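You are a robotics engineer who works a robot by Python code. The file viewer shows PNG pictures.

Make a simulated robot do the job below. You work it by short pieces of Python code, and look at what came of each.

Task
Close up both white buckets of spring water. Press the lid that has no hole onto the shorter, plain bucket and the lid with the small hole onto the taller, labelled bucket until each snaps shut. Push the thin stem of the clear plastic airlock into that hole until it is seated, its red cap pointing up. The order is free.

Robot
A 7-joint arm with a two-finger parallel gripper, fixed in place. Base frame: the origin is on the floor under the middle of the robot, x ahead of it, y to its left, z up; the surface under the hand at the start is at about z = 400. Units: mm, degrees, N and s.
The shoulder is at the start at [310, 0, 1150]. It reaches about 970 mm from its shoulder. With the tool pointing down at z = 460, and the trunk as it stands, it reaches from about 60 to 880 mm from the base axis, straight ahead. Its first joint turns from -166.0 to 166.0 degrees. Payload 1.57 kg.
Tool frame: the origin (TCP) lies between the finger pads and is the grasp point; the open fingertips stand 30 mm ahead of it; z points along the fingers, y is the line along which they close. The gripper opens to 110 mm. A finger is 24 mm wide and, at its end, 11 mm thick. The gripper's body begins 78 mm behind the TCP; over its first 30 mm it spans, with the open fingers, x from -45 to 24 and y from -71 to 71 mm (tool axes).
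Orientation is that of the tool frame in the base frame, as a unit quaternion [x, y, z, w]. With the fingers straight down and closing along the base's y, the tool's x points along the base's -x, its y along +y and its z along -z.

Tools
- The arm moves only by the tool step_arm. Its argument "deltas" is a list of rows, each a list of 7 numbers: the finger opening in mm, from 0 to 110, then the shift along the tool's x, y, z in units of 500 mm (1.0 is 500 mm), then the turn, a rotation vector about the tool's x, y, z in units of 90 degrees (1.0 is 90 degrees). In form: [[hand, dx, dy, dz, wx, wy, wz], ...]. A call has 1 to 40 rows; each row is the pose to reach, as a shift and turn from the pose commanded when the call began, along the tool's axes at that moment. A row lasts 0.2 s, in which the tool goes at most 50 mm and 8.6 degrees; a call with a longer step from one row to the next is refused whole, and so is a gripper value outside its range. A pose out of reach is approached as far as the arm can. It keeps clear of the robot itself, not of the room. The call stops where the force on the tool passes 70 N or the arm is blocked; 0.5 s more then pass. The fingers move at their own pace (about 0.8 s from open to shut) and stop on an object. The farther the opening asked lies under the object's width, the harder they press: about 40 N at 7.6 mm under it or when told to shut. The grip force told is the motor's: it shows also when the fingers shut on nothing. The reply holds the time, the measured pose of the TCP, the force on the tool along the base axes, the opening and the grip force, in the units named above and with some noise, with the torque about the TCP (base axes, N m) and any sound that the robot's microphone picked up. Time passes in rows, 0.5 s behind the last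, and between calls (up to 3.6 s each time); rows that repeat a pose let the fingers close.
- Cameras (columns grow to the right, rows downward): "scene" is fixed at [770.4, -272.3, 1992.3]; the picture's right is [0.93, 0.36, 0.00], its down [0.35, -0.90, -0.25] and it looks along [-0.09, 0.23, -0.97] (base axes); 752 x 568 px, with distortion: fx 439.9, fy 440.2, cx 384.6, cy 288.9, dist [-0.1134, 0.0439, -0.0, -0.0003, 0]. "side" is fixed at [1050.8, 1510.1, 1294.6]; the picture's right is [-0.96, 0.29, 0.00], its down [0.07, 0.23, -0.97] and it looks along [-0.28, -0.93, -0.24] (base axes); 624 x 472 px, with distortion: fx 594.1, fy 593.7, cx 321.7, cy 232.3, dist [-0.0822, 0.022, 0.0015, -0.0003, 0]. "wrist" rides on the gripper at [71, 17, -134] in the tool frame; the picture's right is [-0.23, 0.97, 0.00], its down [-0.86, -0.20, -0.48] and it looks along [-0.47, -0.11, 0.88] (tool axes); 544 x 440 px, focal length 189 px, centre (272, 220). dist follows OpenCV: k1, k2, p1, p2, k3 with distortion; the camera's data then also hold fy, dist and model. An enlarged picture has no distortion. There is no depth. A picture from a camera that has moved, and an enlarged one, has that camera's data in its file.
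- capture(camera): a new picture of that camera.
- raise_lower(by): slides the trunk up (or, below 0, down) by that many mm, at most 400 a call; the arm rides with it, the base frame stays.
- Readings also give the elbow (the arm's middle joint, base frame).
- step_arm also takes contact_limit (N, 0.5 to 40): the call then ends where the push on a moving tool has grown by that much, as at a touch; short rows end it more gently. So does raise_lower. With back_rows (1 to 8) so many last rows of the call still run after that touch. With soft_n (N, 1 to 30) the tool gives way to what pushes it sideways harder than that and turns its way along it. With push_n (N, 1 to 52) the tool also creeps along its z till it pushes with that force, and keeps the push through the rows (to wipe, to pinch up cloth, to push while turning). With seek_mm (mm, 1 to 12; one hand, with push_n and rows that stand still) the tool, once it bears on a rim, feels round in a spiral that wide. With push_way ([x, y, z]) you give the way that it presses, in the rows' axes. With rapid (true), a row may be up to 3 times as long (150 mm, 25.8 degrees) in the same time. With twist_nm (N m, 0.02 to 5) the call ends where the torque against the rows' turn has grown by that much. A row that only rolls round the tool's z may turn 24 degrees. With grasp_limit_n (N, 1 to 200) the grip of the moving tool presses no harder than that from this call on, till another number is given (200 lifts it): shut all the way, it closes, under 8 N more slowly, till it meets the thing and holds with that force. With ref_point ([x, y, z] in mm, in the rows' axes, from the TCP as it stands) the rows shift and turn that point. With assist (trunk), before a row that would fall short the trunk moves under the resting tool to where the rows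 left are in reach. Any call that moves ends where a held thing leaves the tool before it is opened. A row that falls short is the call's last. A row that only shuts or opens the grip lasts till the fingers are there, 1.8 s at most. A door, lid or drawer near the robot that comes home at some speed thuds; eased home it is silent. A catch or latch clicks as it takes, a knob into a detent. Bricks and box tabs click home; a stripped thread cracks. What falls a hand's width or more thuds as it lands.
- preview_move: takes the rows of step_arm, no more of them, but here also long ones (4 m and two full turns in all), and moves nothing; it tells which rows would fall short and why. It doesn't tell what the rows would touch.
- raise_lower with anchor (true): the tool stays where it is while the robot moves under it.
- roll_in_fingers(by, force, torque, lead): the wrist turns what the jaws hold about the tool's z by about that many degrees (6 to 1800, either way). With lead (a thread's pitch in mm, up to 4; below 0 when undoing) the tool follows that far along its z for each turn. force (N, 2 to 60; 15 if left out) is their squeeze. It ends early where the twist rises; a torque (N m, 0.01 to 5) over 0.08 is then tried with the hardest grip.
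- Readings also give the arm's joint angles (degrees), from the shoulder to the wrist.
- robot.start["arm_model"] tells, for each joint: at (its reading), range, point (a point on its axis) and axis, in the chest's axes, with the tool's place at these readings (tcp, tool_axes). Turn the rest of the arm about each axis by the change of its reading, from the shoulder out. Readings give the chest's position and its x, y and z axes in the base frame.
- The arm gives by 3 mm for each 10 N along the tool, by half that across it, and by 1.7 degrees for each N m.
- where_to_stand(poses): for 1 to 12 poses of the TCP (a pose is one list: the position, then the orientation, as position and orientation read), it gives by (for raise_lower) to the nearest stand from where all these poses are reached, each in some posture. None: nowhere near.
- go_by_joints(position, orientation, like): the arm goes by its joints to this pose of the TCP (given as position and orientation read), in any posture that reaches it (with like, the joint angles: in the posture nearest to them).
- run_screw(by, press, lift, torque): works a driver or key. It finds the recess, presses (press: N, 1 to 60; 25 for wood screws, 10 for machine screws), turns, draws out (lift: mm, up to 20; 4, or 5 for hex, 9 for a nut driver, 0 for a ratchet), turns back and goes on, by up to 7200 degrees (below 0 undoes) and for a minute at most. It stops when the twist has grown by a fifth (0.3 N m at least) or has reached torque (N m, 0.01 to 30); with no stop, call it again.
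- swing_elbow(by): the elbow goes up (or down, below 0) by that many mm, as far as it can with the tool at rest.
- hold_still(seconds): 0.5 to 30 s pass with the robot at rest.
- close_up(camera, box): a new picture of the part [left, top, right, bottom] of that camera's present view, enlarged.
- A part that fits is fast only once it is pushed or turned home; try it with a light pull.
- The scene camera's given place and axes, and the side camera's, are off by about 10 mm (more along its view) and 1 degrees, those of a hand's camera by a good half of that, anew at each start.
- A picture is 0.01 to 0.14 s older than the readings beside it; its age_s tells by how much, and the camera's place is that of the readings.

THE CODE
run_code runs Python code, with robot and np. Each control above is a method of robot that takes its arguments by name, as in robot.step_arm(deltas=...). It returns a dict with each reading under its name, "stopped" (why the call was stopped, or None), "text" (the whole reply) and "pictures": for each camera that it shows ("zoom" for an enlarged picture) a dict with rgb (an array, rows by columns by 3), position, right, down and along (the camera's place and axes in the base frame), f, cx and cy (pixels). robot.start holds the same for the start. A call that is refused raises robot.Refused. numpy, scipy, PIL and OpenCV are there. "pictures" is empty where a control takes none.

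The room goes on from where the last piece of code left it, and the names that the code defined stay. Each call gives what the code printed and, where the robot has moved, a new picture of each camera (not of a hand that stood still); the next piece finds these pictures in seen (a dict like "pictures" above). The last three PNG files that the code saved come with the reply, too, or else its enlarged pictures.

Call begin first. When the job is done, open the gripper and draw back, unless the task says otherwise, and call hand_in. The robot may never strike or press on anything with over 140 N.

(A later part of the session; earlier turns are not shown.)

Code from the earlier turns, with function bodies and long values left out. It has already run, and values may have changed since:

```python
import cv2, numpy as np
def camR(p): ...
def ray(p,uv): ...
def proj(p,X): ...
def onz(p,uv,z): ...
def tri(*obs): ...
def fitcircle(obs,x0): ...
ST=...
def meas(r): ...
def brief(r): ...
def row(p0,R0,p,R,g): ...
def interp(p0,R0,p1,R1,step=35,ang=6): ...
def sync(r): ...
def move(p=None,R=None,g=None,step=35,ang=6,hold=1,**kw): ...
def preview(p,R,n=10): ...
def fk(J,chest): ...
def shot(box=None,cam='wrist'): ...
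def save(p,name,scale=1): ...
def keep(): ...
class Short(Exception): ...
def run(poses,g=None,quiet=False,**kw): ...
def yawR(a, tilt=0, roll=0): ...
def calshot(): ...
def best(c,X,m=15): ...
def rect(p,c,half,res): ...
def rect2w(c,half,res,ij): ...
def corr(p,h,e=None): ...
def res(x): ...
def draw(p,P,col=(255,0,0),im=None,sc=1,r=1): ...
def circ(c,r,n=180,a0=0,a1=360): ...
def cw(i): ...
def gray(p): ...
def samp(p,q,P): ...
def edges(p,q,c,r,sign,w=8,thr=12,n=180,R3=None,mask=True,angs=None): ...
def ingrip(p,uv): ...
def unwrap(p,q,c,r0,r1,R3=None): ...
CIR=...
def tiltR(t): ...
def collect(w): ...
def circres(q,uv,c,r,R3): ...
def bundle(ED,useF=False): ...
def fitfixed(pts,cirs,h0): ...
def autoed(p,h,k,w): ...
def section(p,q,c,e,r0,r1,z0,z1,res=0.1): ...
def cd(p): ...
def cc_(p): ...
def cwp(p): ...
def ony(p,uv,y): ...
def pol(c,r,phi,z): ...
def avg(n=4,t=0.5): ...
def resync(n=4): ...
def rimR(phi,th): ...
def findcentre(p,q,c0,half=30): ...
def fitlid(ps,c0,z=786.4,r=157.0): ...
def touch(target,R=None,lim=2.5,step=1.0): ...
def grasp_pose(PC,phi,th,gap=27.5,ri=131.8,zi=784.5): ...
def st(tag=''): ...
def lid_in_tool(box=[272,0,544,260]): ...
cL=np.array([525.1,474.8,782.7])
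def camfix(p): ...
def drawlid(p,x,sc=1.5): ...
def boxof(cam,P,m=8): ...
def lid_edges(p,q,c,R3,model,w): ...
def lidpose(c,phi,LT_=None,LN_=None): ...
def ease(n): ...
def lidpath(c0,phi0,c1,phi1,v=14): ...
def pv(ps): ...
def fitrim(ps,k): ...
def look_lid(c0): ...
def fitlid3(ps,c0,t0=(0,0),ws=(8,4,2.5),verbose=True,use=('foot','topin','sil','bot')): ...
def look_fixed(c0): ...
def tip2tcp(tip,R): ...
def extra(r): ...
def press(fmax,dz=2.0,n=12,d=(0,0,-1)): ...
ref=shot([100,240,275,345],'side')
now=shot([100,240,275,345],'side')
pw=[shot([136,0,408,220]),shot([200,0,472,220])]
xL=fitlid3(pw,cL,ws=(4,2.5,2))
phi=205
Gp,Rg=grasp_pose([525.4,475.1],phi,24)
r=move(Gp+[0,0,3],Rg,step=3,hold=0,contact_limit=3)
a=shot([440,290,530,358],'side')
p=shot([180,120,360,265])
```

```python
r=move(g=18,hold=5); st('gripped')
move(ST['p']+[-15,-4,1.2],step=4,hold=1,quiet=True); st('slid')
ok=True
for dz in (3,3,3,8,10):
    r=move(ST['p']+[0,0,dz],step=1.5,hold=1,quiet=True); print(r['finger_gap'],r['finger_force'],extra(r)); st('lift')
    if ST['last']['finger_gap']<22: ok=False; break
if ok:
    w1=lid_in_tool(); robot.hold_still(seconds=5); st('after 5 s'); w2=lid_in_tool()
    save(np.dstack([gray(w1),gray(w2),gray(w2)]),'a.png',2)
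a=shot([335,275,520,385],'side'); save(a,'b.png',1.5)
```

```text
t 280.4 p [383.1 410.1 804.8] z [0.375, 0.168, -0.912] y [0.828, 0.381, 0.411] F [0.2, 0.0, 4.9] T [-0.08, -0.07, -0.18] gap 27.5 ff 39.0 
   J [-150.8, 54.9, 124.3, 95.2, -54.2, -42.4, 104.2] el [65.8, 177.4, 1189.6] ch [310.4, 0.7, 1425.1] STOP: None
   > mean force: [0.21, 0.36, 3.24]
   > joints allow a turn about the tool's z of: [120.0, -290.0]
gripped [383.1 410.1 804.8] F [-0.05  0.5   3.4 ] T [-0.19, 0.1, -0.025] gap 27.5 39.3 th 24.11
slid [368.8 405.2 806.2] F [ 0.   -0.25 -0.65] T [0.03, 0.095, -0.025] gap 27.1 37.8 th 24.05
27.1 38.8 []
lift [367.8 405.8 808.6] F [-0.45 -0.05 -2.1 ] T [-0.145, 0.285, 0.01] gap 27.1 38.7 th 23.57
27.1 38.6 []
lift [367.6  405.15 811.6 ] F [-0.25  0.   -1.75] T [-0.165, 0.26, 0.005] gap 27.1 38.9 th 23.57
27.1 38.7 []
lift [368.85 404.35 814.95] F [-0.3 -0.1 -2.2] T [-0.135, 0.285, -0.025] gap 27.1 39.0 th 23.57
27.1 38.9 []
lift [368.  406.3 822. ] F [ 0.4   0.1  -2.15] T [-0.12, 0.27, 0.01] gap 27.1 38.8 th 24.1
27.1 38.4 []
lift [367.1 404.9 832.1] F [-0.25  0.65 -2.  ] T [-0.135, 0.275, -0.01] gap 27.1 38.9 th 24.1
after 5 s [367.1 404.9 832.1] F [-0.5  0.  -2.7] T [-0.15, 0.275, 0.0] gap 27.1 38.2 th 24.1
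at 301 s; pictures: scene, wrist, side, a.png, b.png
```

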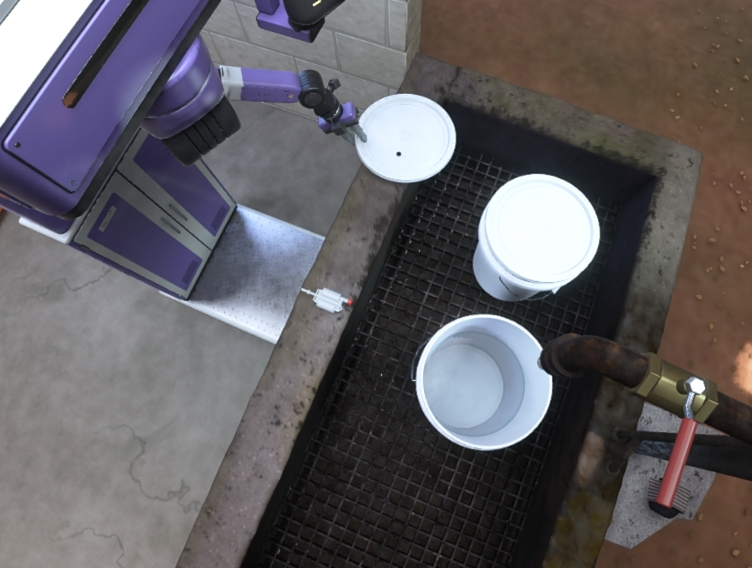

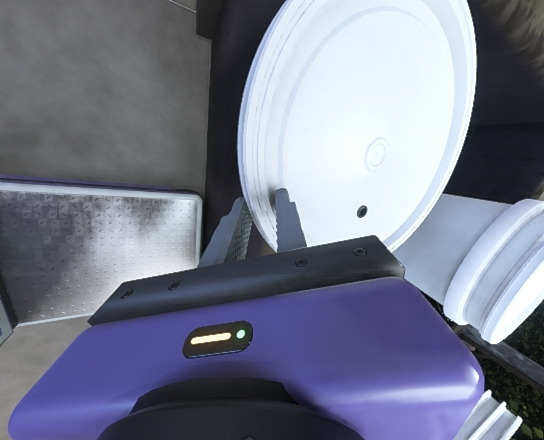

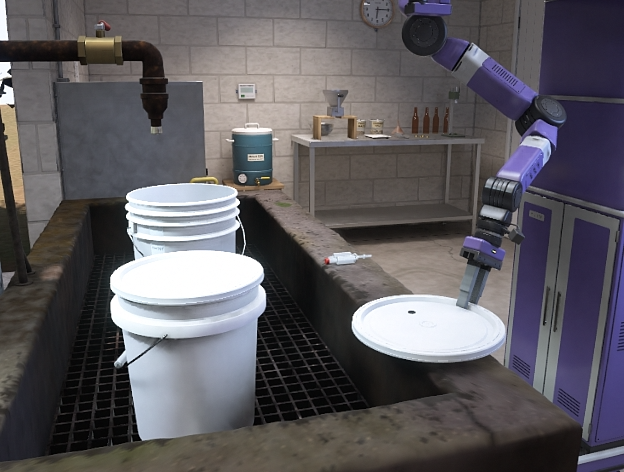

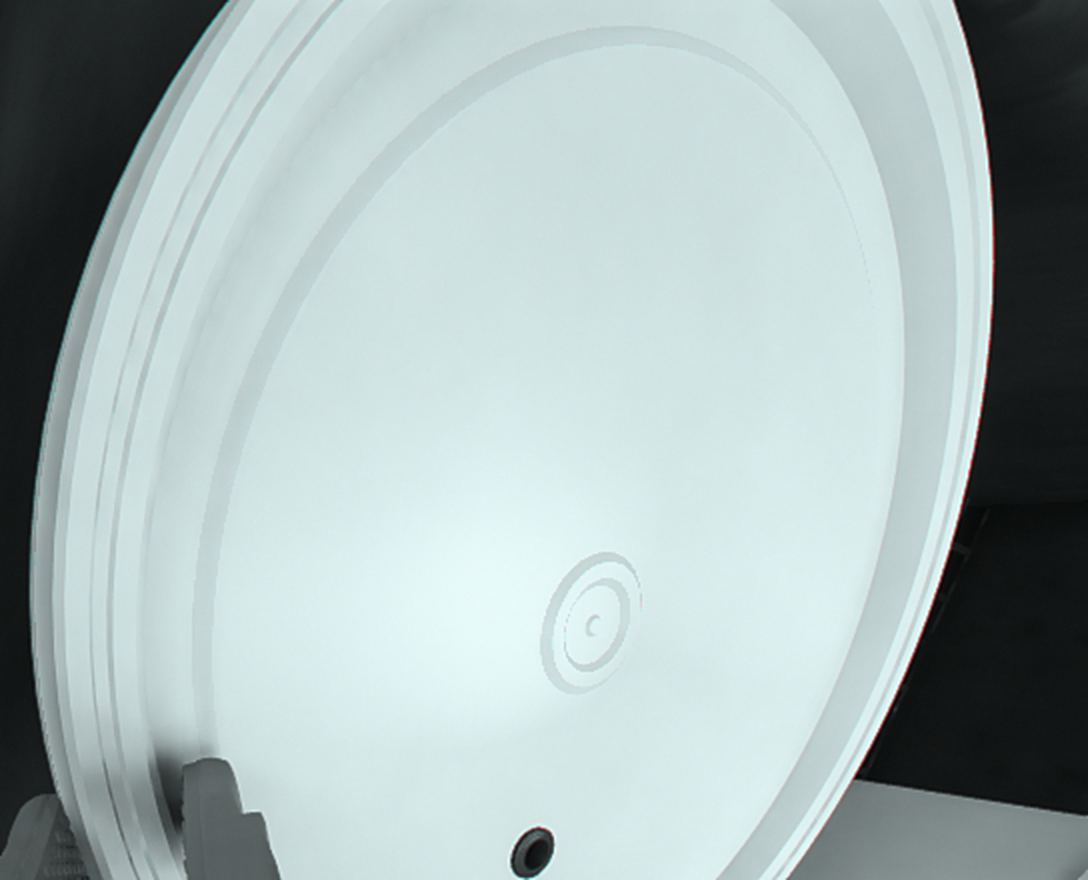

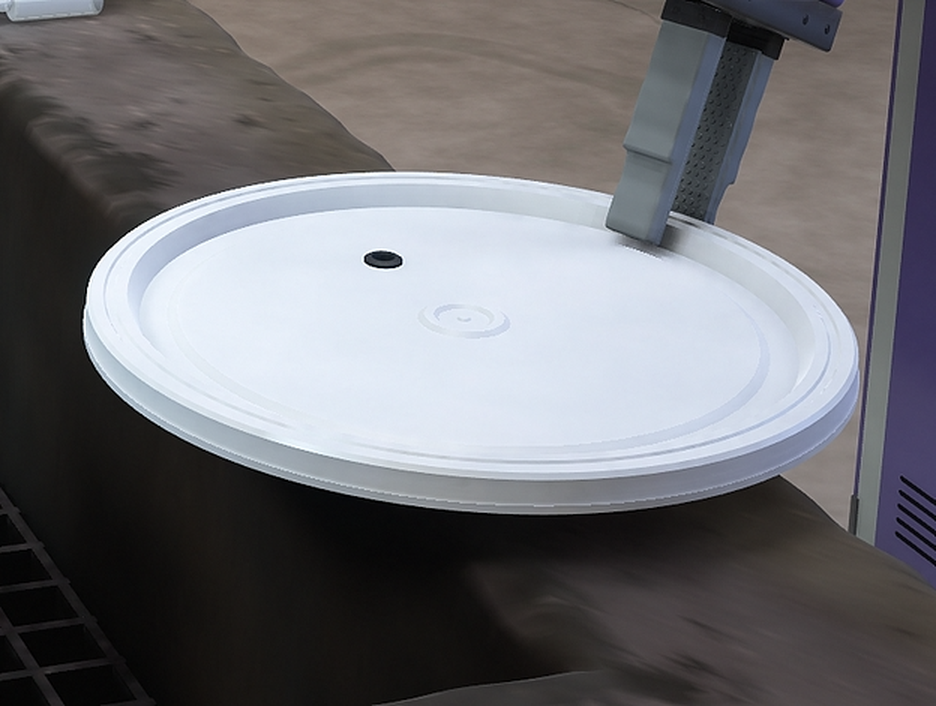

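```python
pw=[shot([230,0,500,218]),shot([230,60,480,262])]
tp,tR=pw[0]['tp'],pw[0]['tR']; c0=tp+tR.apply([3,134,85])
c0=findcentre(pw[0],cwp(pw[0]),c0)
xw=fitlid3(pw,c0,ws=(6,4,2.5,2)); save(drawlid(pw[0],xw,2),'a.png')
LT=tR.inv().apply(xw[:3]-tp); LN=tR.inv().apply(tiltR(xw[3:]).apply([0,0,1])); print(LT,LN.round(4).tolist())
resync(1); cnow=ST['p']+ST['R'].apply(LT); cT=CIR['T']['c']
P1=lidpath(cnow,205,[560,450,1000],205,14); P2=lidpath([560,450,1000],205,[880,260,1045],180,18); P3=lidpath([880,260,1045],180,[cT[0],cT[1],1045],168,18)
if pv(P1+P2+P3) and abs(np.linalg.norm(LT)-158.5)<4 and abs(LN[1]-0.41)<0.03:
    for P in (P1,P2,P3):
        run(P+[P[-1]])
        if ST['last']['finger_gap']<24: break
    st('over')
```

```text
lid [505.9  473.68 808.05  -0.24   0.03] med 0.22 251
[  4.42 131.56  85.12] [-0.0075, 0.4102, -0.912]
resync dp [-1.2 -0.2 -1.3] dR [-0.09 -0.18 -0.19] F [-0.5 -0.3 -2.3] T [-0.15, 0.25, 0.0]
every row is in reach
t 305.7 p [ 424.3  380.9 1024. ] z [0.375, 0.171, -0.911] y [0.825, 0.387, 0.412] F [0.1, -0.1, -2.7] T [-0.12, 0.24, -0.03] gap 27.1 ff 39.0 
   J [-151.0, 68.4, 110.0, 128.6, -58.0, -64.6, 82.6] el [21.2, 199.5, 1271.7] ch [309.9, 0.6, 1423.3] STOP: None
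   > joints allow a turn about the tool's z of: [160.0, -300.0]
t 313.1 p [ 726.7  255.5 1066.6] z [0.406, -0.002, -0.914] y [0.914, -0.001, 0.406] F [0.7, 0.3, -2.0] T [0.0, 0.32, -0.01] gap 27.1 ff 38.8 
   J [-97.9, 63.7, 94.6, 119.8, -56.4, -76.7, 68.8] el [303.2, 344.2, 1254.5] ch [310.4, 1.8, 1424.3] STOP: None
   > joints allow a turn about the tool's z of: [110.0, -280.0]
t 320.6 p [ 801.7 -130.5 1065. ] z [0.402, -0.086, -0.911] y [0.892, -0.186, 0.411] F [0.5, -0.6, -2.2] T [0.03, 0.27, 0.01] gap 27.1 ff 38.7 
   J [-43.9, 55.0, 89.0, 119.3, -38.4, -93.5, 35.1] el [561.6, 191.5, 1208.3] ch [311.1, 0.5, 1423.5] STOP: None
   > joints allow a turn about the tool's z of: [200.0, -250.0]
over [ 801.7  -130.55 1065.05] F [-0.05  0.25 -2.2 ] T [0.07, 0.29, -0.025] gap 27.1 38.5 th 24.29
at 322 s; pictures: scene, wrist, side, a.png
```

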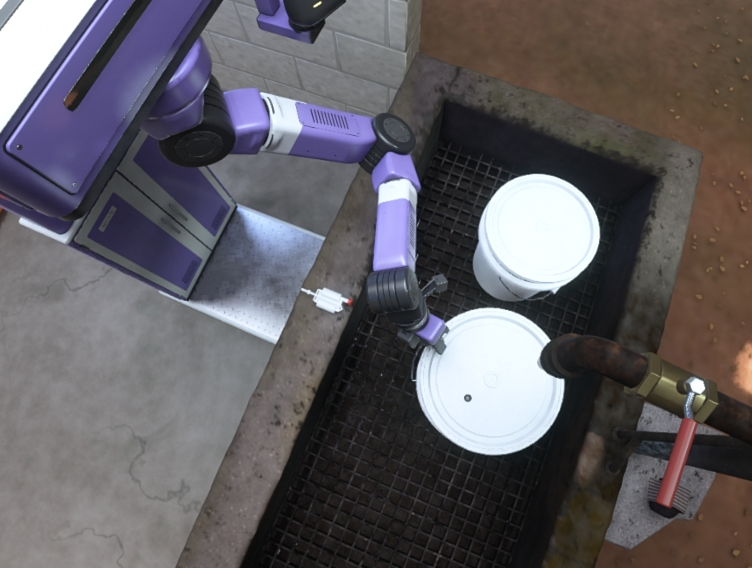

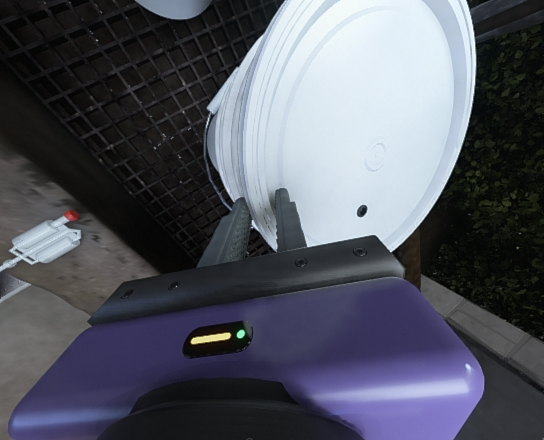

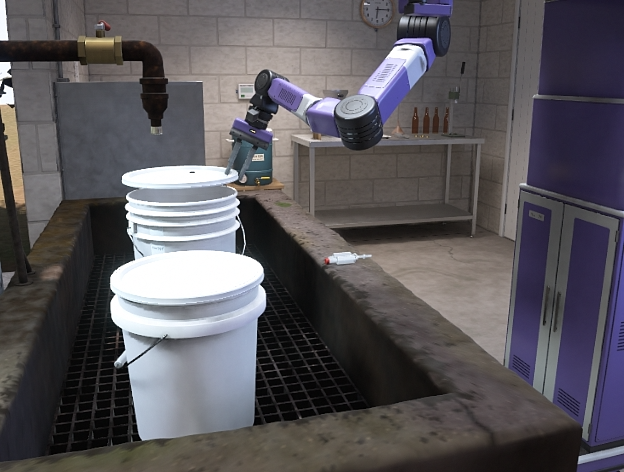

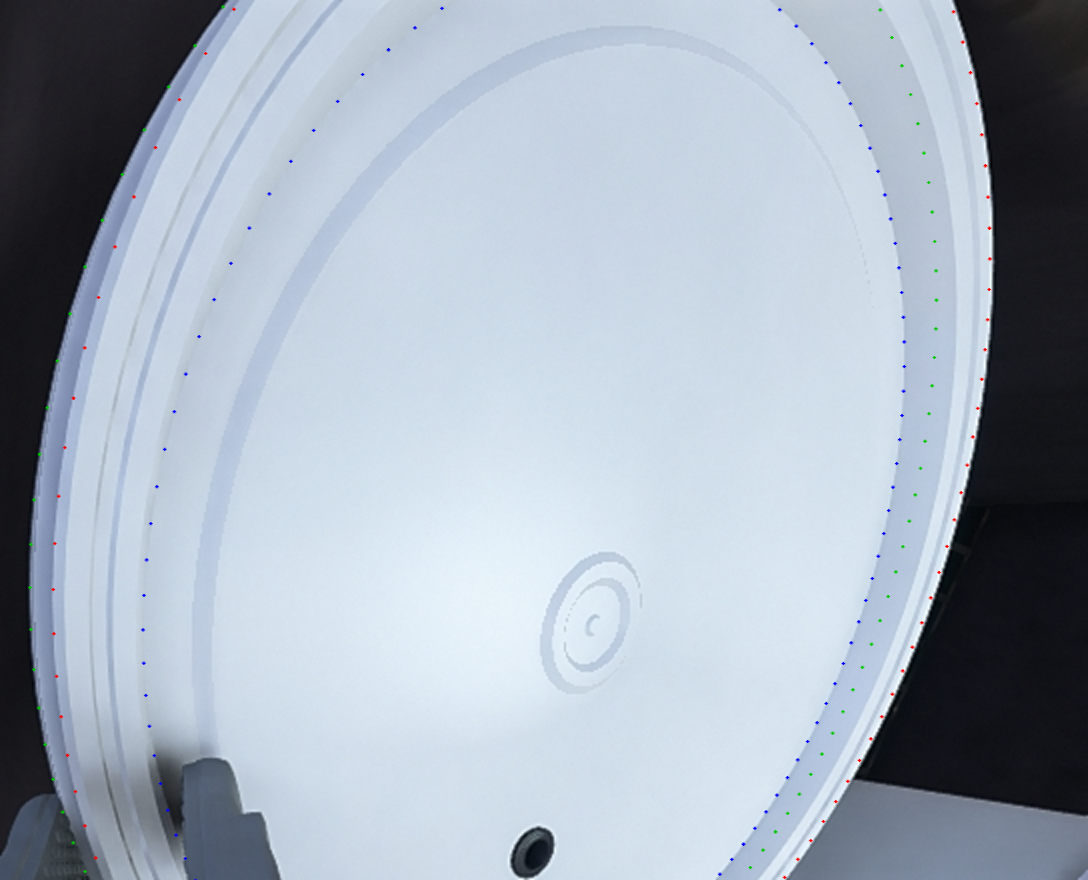

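```python
resync(1); cnow=ST['p']+ST['R'].apply(LT)
run(lidpath(cnow,168,[cT[0],cT[1],1014],168,6)+[lidpose([cT[0],cT[1],1014],168)])
pw=[shot([230,0,500,218]),shot([230,60,480,262])]
tp,tR=pw[0]['tp'],pw[0]['tR']; cp=tp+tR.apply(LT); print('pred',cp,'rim',cT)
xw=fitlid3(pw,cp,ws=(4,2.5,2),use=('foot','topin','sil'))
psd,psc,xf=look_fixed(cp)
print('dots',findcentre(pw[0],cwp(pw[0]),xf[:3]),findcentre(psc,cc_(psc),xf[:3]))
save(drawlid(psd,xf,2),'a.png'); save(drawlid(psc,xf,1.5),'b.png'); save(drawlid(pw[0],xf,2),'c.png')
```

```text
resync dp [ 1.29 -2.14 -3.59] dR [ 0.29 -0.14  0.19] F [-0.6  0.  -2.9] T [0.08, 0.27, -0.01]
t 323.8 p [ 800.6 -128.1 1038.8] z [0.395, -0.096, -0.914] y [0.894, -0.189, 0.406] F [0.4, 0.7, -1.0] T [0.08, 0.27, -0.02] gap 27.1 ff 39.2 
   J [-45.9, 53.1, 91.8, 117.8, -36.6, -90.3, 36.9] el [549.0, 192.6, 1196.4] ch [311.1, 0.5, 1423.5] STOP: None
   > joints allow a turn about the tool's z of: [200.0, -250.0]
pred [ 952.74 -156.89 1014.37] rim [ 952.81 -156.42  994.72]
lid [ 944.63 -149.72 1016.66   -0.69   -0.65] med 0.3 209
lid [ 952.55 -155.49 1015.88   -0.25    0.27] med 0.31 268
dots [ 952.39 -153.5  1015.88] [ 953.43 -155.03 1015.88]
at 324 s; pictures: scene, wrist, side, a.png, b.png, c.png
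```

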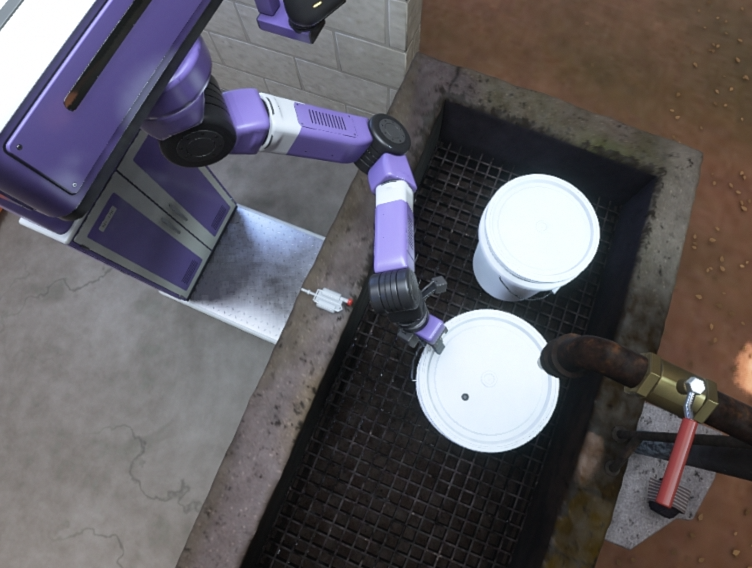

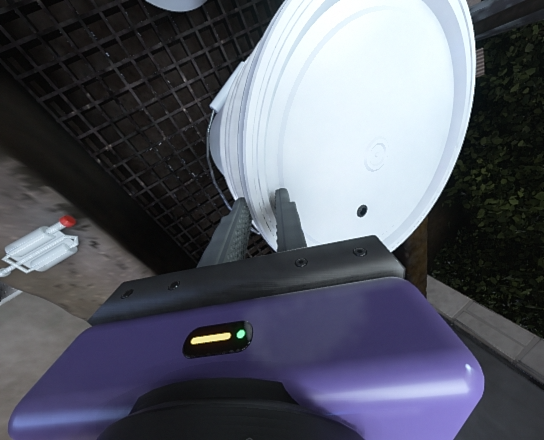

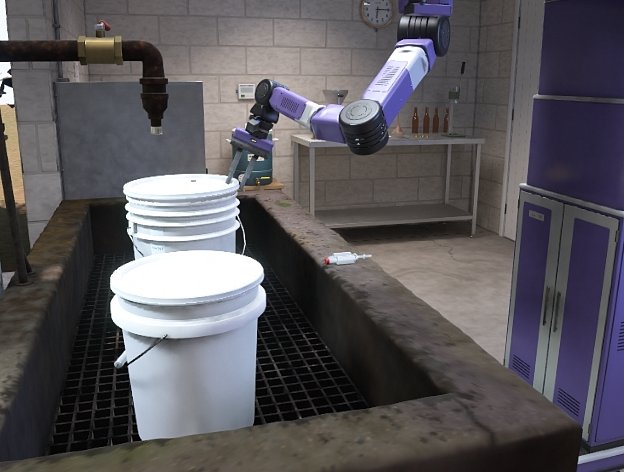

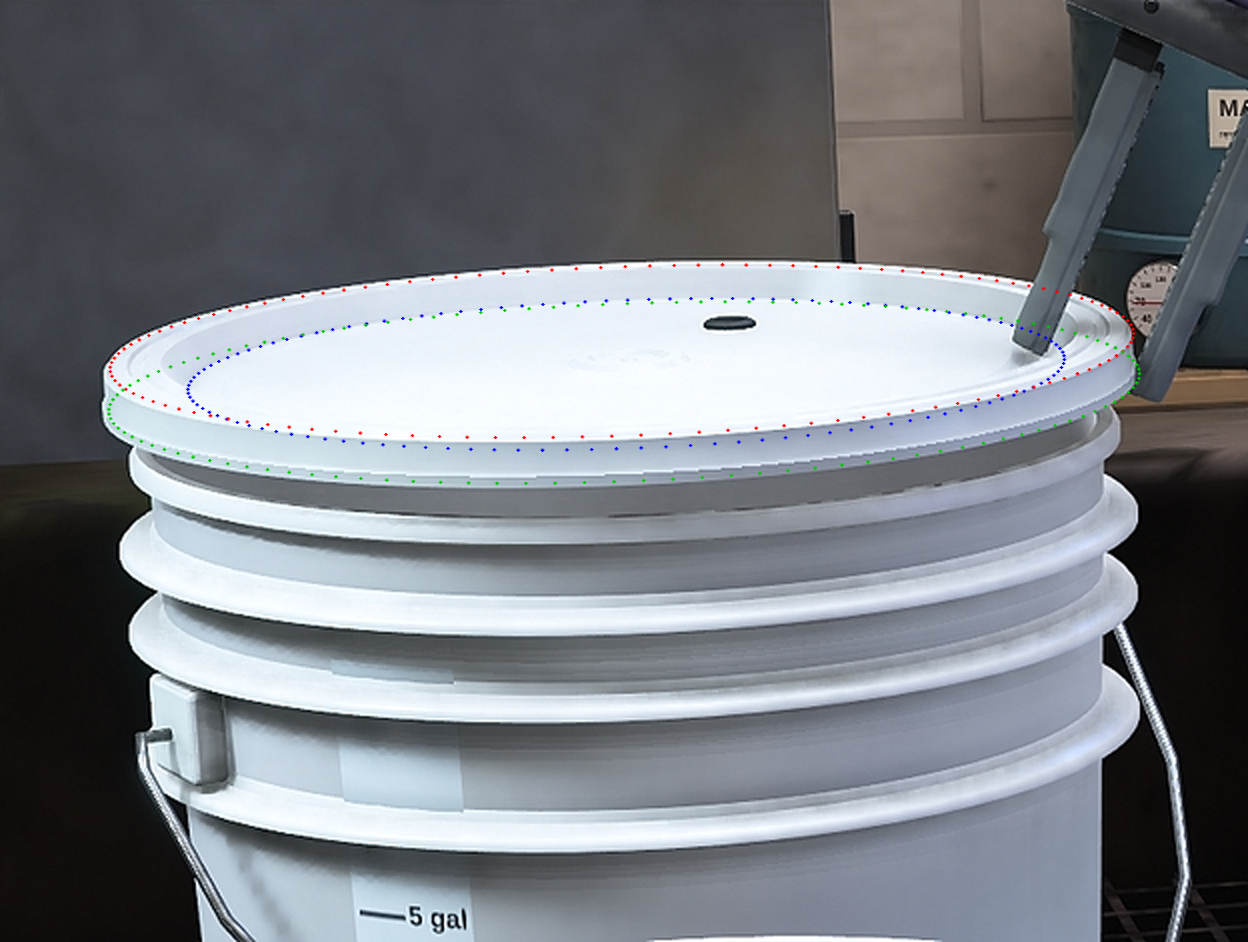

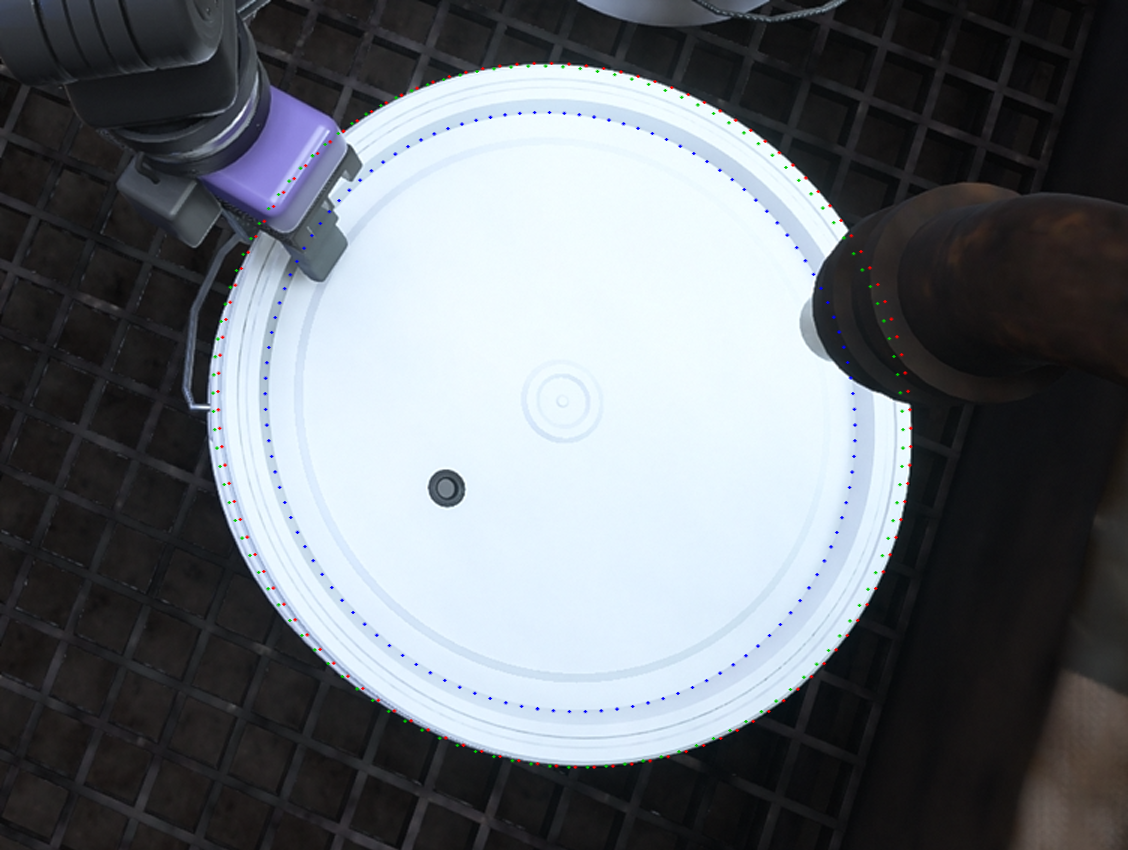

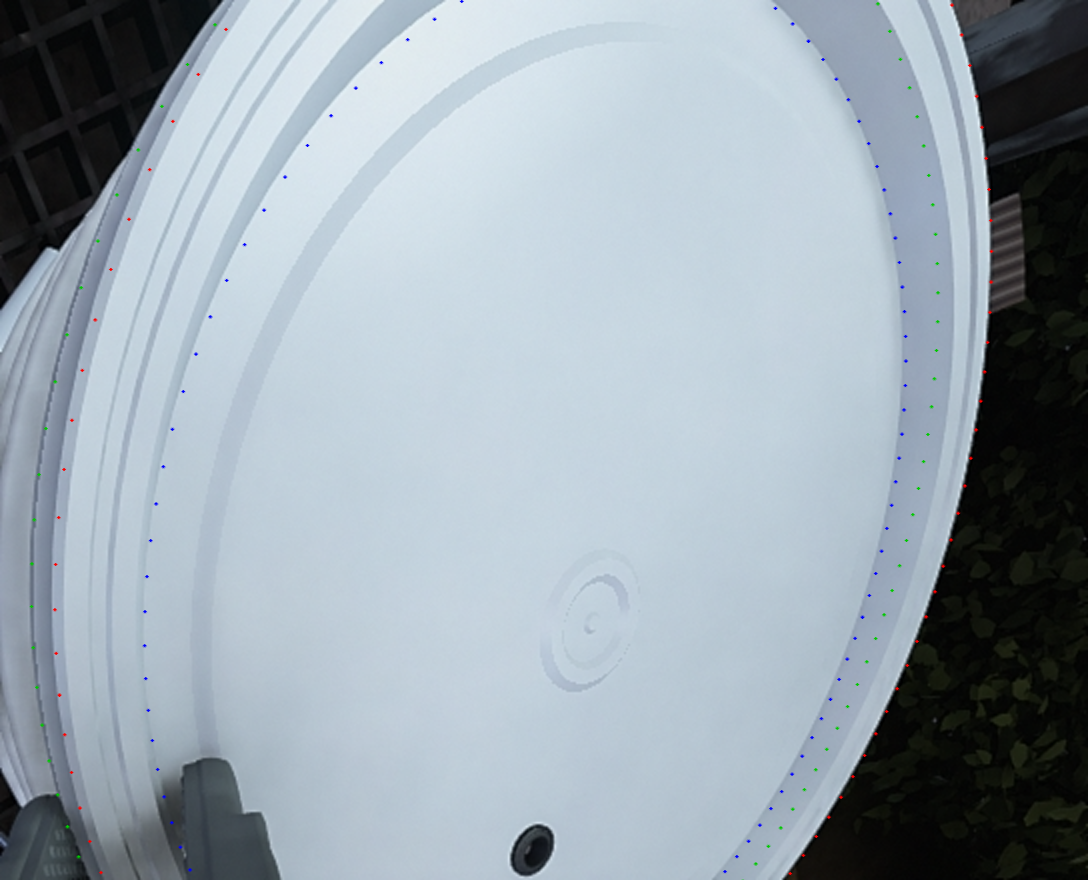

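```python
move(ST['p']+[0,-1.2,-6],step=2,hold=1,quiet=True); st('near')
r=move(ST['p']+[0,0,-22],step=0.8,hold=0,contact_limit=2.5)
p,R,F,T=st('touch'); cp=p+R.apply(LT); print(cp)
psd,psc,xf=look_fixed(cp)
save(drawlid(psd,xf,2),'a.png')
```

```text
near [ 800.6 -130.  1032. ] F [-0.1  -0.1  -1.95] T [0.065, 0.295, -0.005] gap 27.1 39.3 th 23.96
t 332.0 p [ 800.9 -129.1 1012.5] z [0.402, -0.09, -0.911] y [0.891, -0.192, 0.412] F [0.4, 0.0, -0.9] T [0.03, 0.06, 0.02] gap 27.1 ff 38.4 
   J [-46.5, 51.8, 94.8, 115.8, -33.7, -87.5, 36.9] el [543.4, 187.8, 1187.2] ch [311.0, 0.5, 1423.5] STOP: stopped in row 28: the force on the tool changed by as much as was asked; the commanded pose now lies on the row's line, as far along as the tool got
   > joints allow a turn about the tool's z of: [200.0, -250.0]
   > stopped in row 28: the force on the tool changed by as much as was asked; the commanded pose now lies on the row's line, as far along as the tool got
touch [ 801.   -129.05 1012.6 ] F [-0.6   0.3  -0.25] T [0.065, -0.225, -0.005] gap 27.1 38.0 th 24.25
[ 953.25 -157.95  989.  ]
lid [ 952.81 -156.72  990.3     0.08   -0.18] med 0.29 272
at 333 s; pictures: scene, wrist, side, a.png
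```

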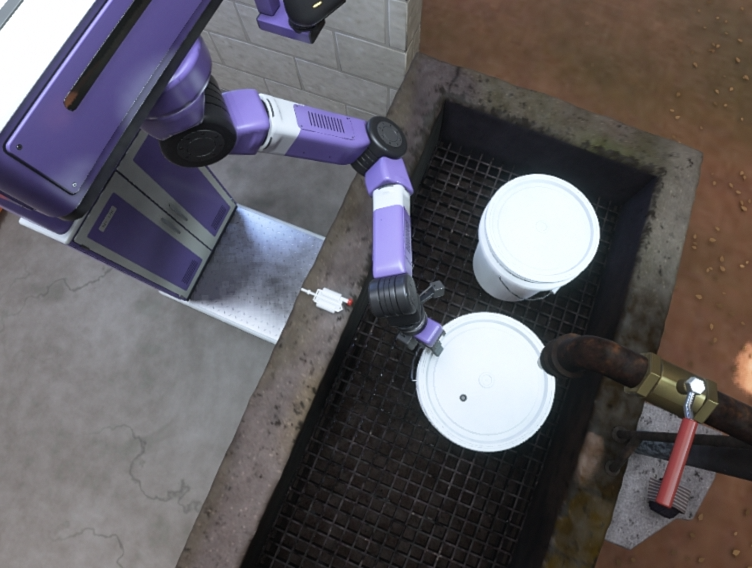

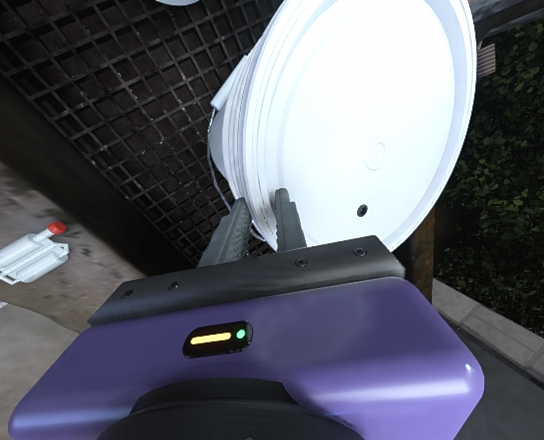

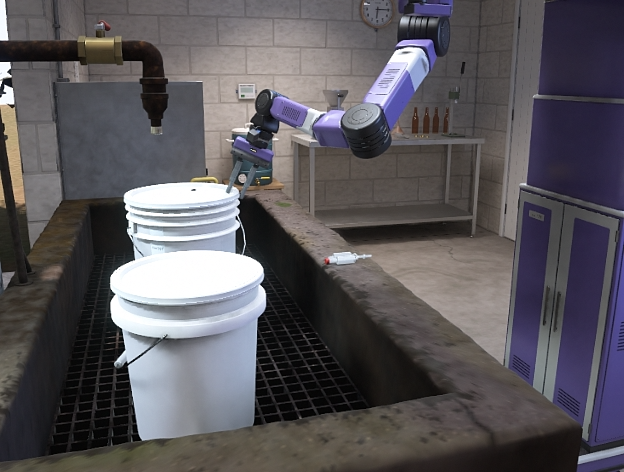

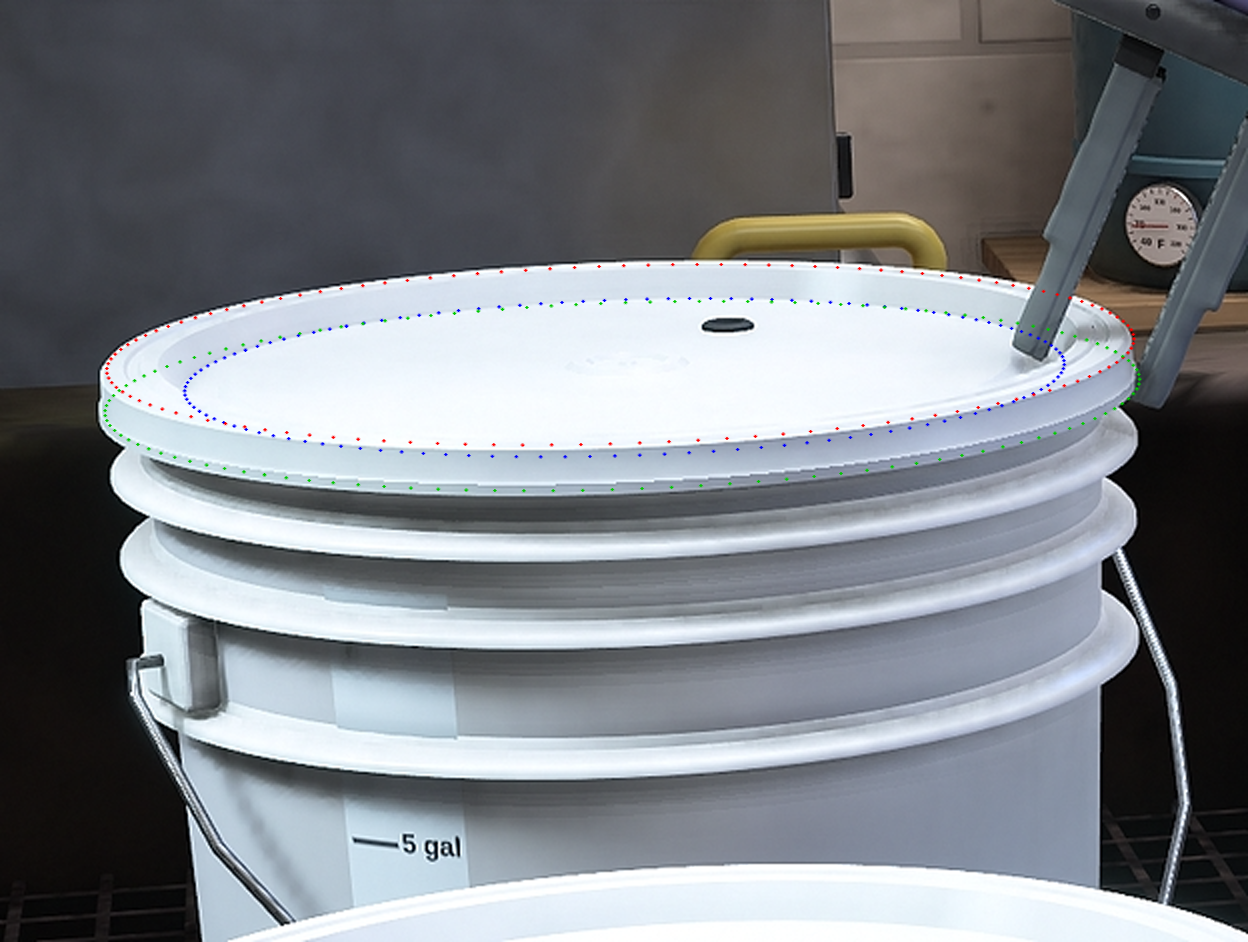

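```python
move(ST['p']+[0,0,0.5],step=1,hold=0,quiet=True)
r=move(g=40,hold=5,quiet=True)
move(ST['p']-ST['R'].apply([0,0,50]),step=6,hold=1)
psd,psc,xT0=look_fixed([952.8,-156.5,990.5])
Rp=yawR(10,-18); top=tip2tcp([952.8,-156.5,992+45],Rp)
def spout_clear(p,R):
    # crude hand model: points with radii, against the spout's axis
    pts=[([0,0,30],15),([0,0,-40],30),([-10,55,-100],45),([-10,-55,-100],45),([-10,55,-130],45),([-10,-55,-130],45),([0,0,-170],55),([0,0,-243],75),([71,17,-134],35)]
    S=[((1015,-106,z),r) for z,r in((1165,16),(1190,20),(1215,32),(1240,38),(1270,38),(1300,38),(1340,30),(1380,35))]
    return min(np.linalg.norm(p+R.apply(a)-np.array(s))-ra-rs for a,ra in pts for s,rs in S)
mid=np.array([830,-150,1085.])
ps=interp(ST['p'],ST['R'],mid,Rp,25,6)+interp(mid,Rp,top,Rp,25,6)+interp(top,Rp,top-[0,0,75],Rp,25,6)
print('clear',min(spout_clear(a,b) for a,b in ps))
if pv(ps) and min(spout_clear(a,b) for a,b in ps)>25:
    move(mid,Rp,g=0,step=25,ang=6); move(top,Rp,step=20); resync(1)
    move(top-[0,0,33],Rp,step=10,quiet=True)
    print(touch(top-[0,0,55],Rp,lim=3))
```

```text
t 337.8 p [ 779.7 -122.7 1057.5] z [0.392, -0.096, -0.915] y [0.895, -0.19, 0.403] F [0.1, 0.3, 0.7] T [-0.02, 0.0, 0.01] gap 40.3 ff 0.1 
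   J [-47.3, 53.8, 91.5, 122.8, -37.9, -93.9, 35.0] el [546.6, 200.5, 1200.5] ch [311.0, 0.5, 1423.6] STOP: None
   > joints allow a turn about the tool's z of: [200.0, -250.0]
lid [ 953.37 -156.21  989.68   -0.54   -0.26] med 0.32 278
clear 36.427264665341966
every row is in reach
t 342.2 p [ 829.3 -150.2 1084. ] z [0.297, 0.048, -0.954] y [-0.175, 0.985, -0.005] F [0.0, -0.5, 0.3] T [-0.01, 0.0, -0.03] gap 0.0 ff 28.2 
   J [-22.1, 41.4, 58.7, 107.8, -25.2, -115.2, -57.4] el [568.6, 70.9, 1152.4] ch [311.0, 0.2, 1423.2] STOP: None
   > joints allow a turn about the tool's z of: [270.0, -110.0]
t 343.9 p [ 943.2 -156.7 1063.7] z [0.295, 0.048, -0.954] y [-0.175, 0.985, -0.005] F [0.5, 0.5, 0.7] T [-0.03, 0.0, -0.01] gap 0.0 ff 28.6 
   J [-13.6, 51.4, 54.0, 80.3, -28.1, -99.6, -51.0] el [621.6, 44.4, 1202.5] ch [313.0, 0.9, 1424.2] STOP: None
   > joints allow a turn about the tool's z of: [250.0, -180.0]
resync dp [-0.67  1.51 -1.93] dR [-0.13  0.43  0.1 ] F [ 0.1 -0.5  0.1] T [0.0, 0.01, 0.01]
(True, array([ 944.7, -160. , 1021.9]), array([0.65, 1.  , 2.25]))
at 350 s; pictures: scene, wrist, side, 472_zoom.png, 473_zoom.png
```

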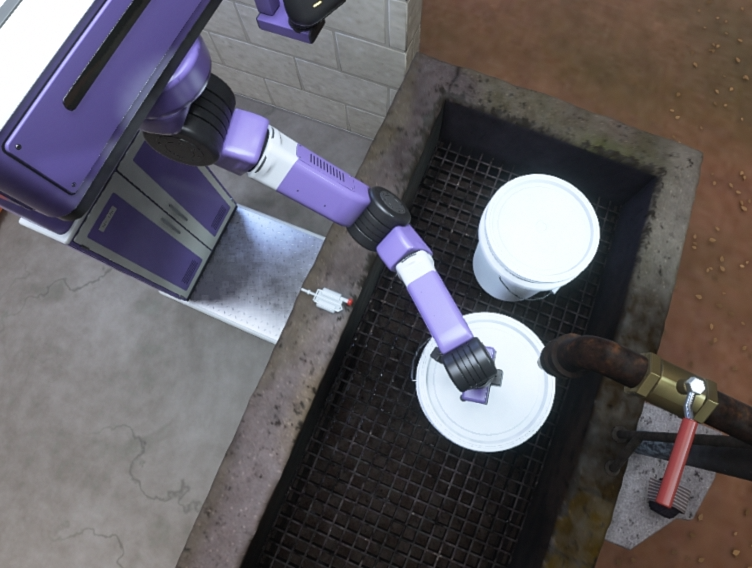

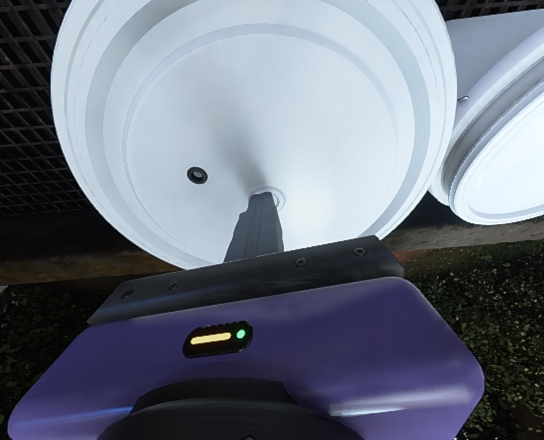

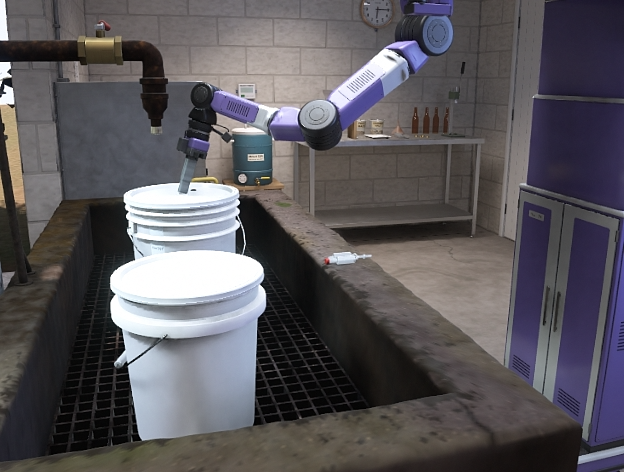

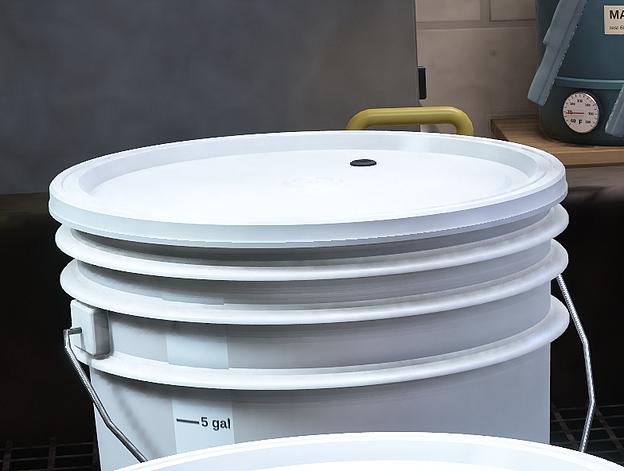

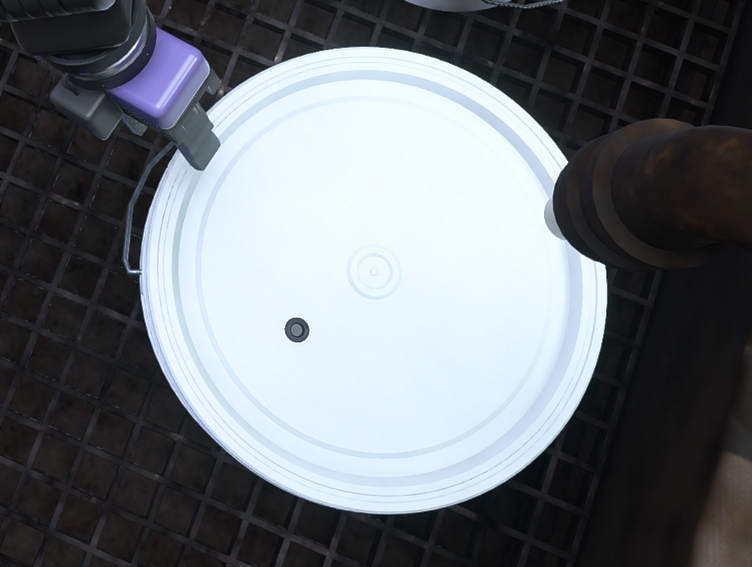

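```python
def meanF(r):
    for l in r['text'].split('\n'):
        if l.startswith('mean force'): return np.array(eval(l.split(':')[1]))
    return np.array(r['wrist_force'])
def press(fmax,dz=2.0,n=12):
    lat=np.zeros(3)
    for i in range(n):
        r=move(ST['p']+[0,0,-dz]+lat,step=1.0,hold=2,quiet=True)
        F=meanF(r); lat=np.r_[np.clip(F[:2]*0.1,-1,1),0]
        ex=[l for l in extra(r) if 'mean force' not in l]; print(i,'cmd',ST['p'],'pos',r['position'],'F',F,ex)
        if ex or F[2]>fmax: break
    return r
ref=shot([110,160,255,260],'side')
r=press(62,n=20)
r=robot.hold_still(seconds=1.0); print(r['position'],r['wrist_force'],extra(r))
r=move([r['position'][0],r['position'][1],1035],step=4,hold=1)
now=shot([110,160,255,260],'side'); save(np.dstack([gray(ref),gray(now),gray(now)]),'a.png',2)
```

```text
0 cmd [ 944.7 -160.  1019.9] pos [944.7, -160.0, 1021.9] F [-0.81 -1.1   5.25] []
1 cmd [ 944.62 -160.11 1017.9 ] pos [944.7, -159.9, 1021.9] F [-1.7  -1.17  9.45] []
2 cmd [ 944.45 -160.23 1015.9 ] pos [944.6, -160.0, 1021.9] F [-1.06  1.45 12.06] []
3 cmd [ 944.34 -160.08 1013.9 ] pos [944.6, -159.9, 1021.8] F [-0.4  -0.31 15.08] []
4 cmd [ 944.3  -160.11 1011.9 ] pos [944.7, -159.9, 1021.8] F [-3.62 -0.68 19.01] []
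5 cmd [ 943.94 -160.18 1009.9 ] pos [944.6, -159.9, 1021.8] F [-2.34 -0.35 22.67] []
6 cmd [ 943.71 -160.22 1007.9 ] pos [944.4, -159.9, 1021.7] F [-0.4  -0.32 26.43] []
7 cmd [ 943.67 -160.25 1005.9 ] pos [944.4, -159.8, 1021.7] F [-1.75 -1.42 30.09] []
8 cmd [ 943.49 -160.39 1003.9 ] pos [944.3, -159.9, 1021.7] F [-1.18 -0.48 33.74] []
9 cmd [ 943.37 -160.44 1001.9 ] pos [944.5, -159.9, 1021.7] F [-4.52  0.06 37.79] []
10 cmd [ 942.92 -160.43  999.9 ] pos [944.4, -159.9, 1021.7] F [-3.78  0.92 41.85] []
11 cmd [ 942.54 -160.34  997.9 ] pos [944.3, -159.9, 1021.7] F [-2.81 -0.87 45.46] []
12 cmd [ 942.26 -160.43  995.9 ] pos [942.9, -158.5, 1021.9] F [-1.32 -0.15 49.  ] []
13 cmd [ 942.13 -160.44  993.9 ] pos [941.9, -159.5, 1023.7] F [-6.9  -0.9  55.01] ['heard: snap']
[942.0, -159.5, 1023.7] [-7.9, -1.6, 54.7] ['mean force: [-6.72, -0.79, 54.68]']
t 368.3 p [ 941.7 -158.2 1036.5] z [0.303, 0.05, -0.952] y [-0.173, 0.985, -0.003] F [0.4, 0.3, -0.6] T [0.0, 0.02, -0.02] gap 0.0 ff 28.2 
   J [-13.1, 48.6, 53.8, 79.3, -25.2, -97.0, -50.3] el [608.7, 40.4, 1186.2] ch [311.2, 1.4, 1424.6] STOP: None
   > joints allow a turn about the tool's z of: [250.0, -150.0]
at 368 s; pictures: scene, wrist, side, a.png
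```

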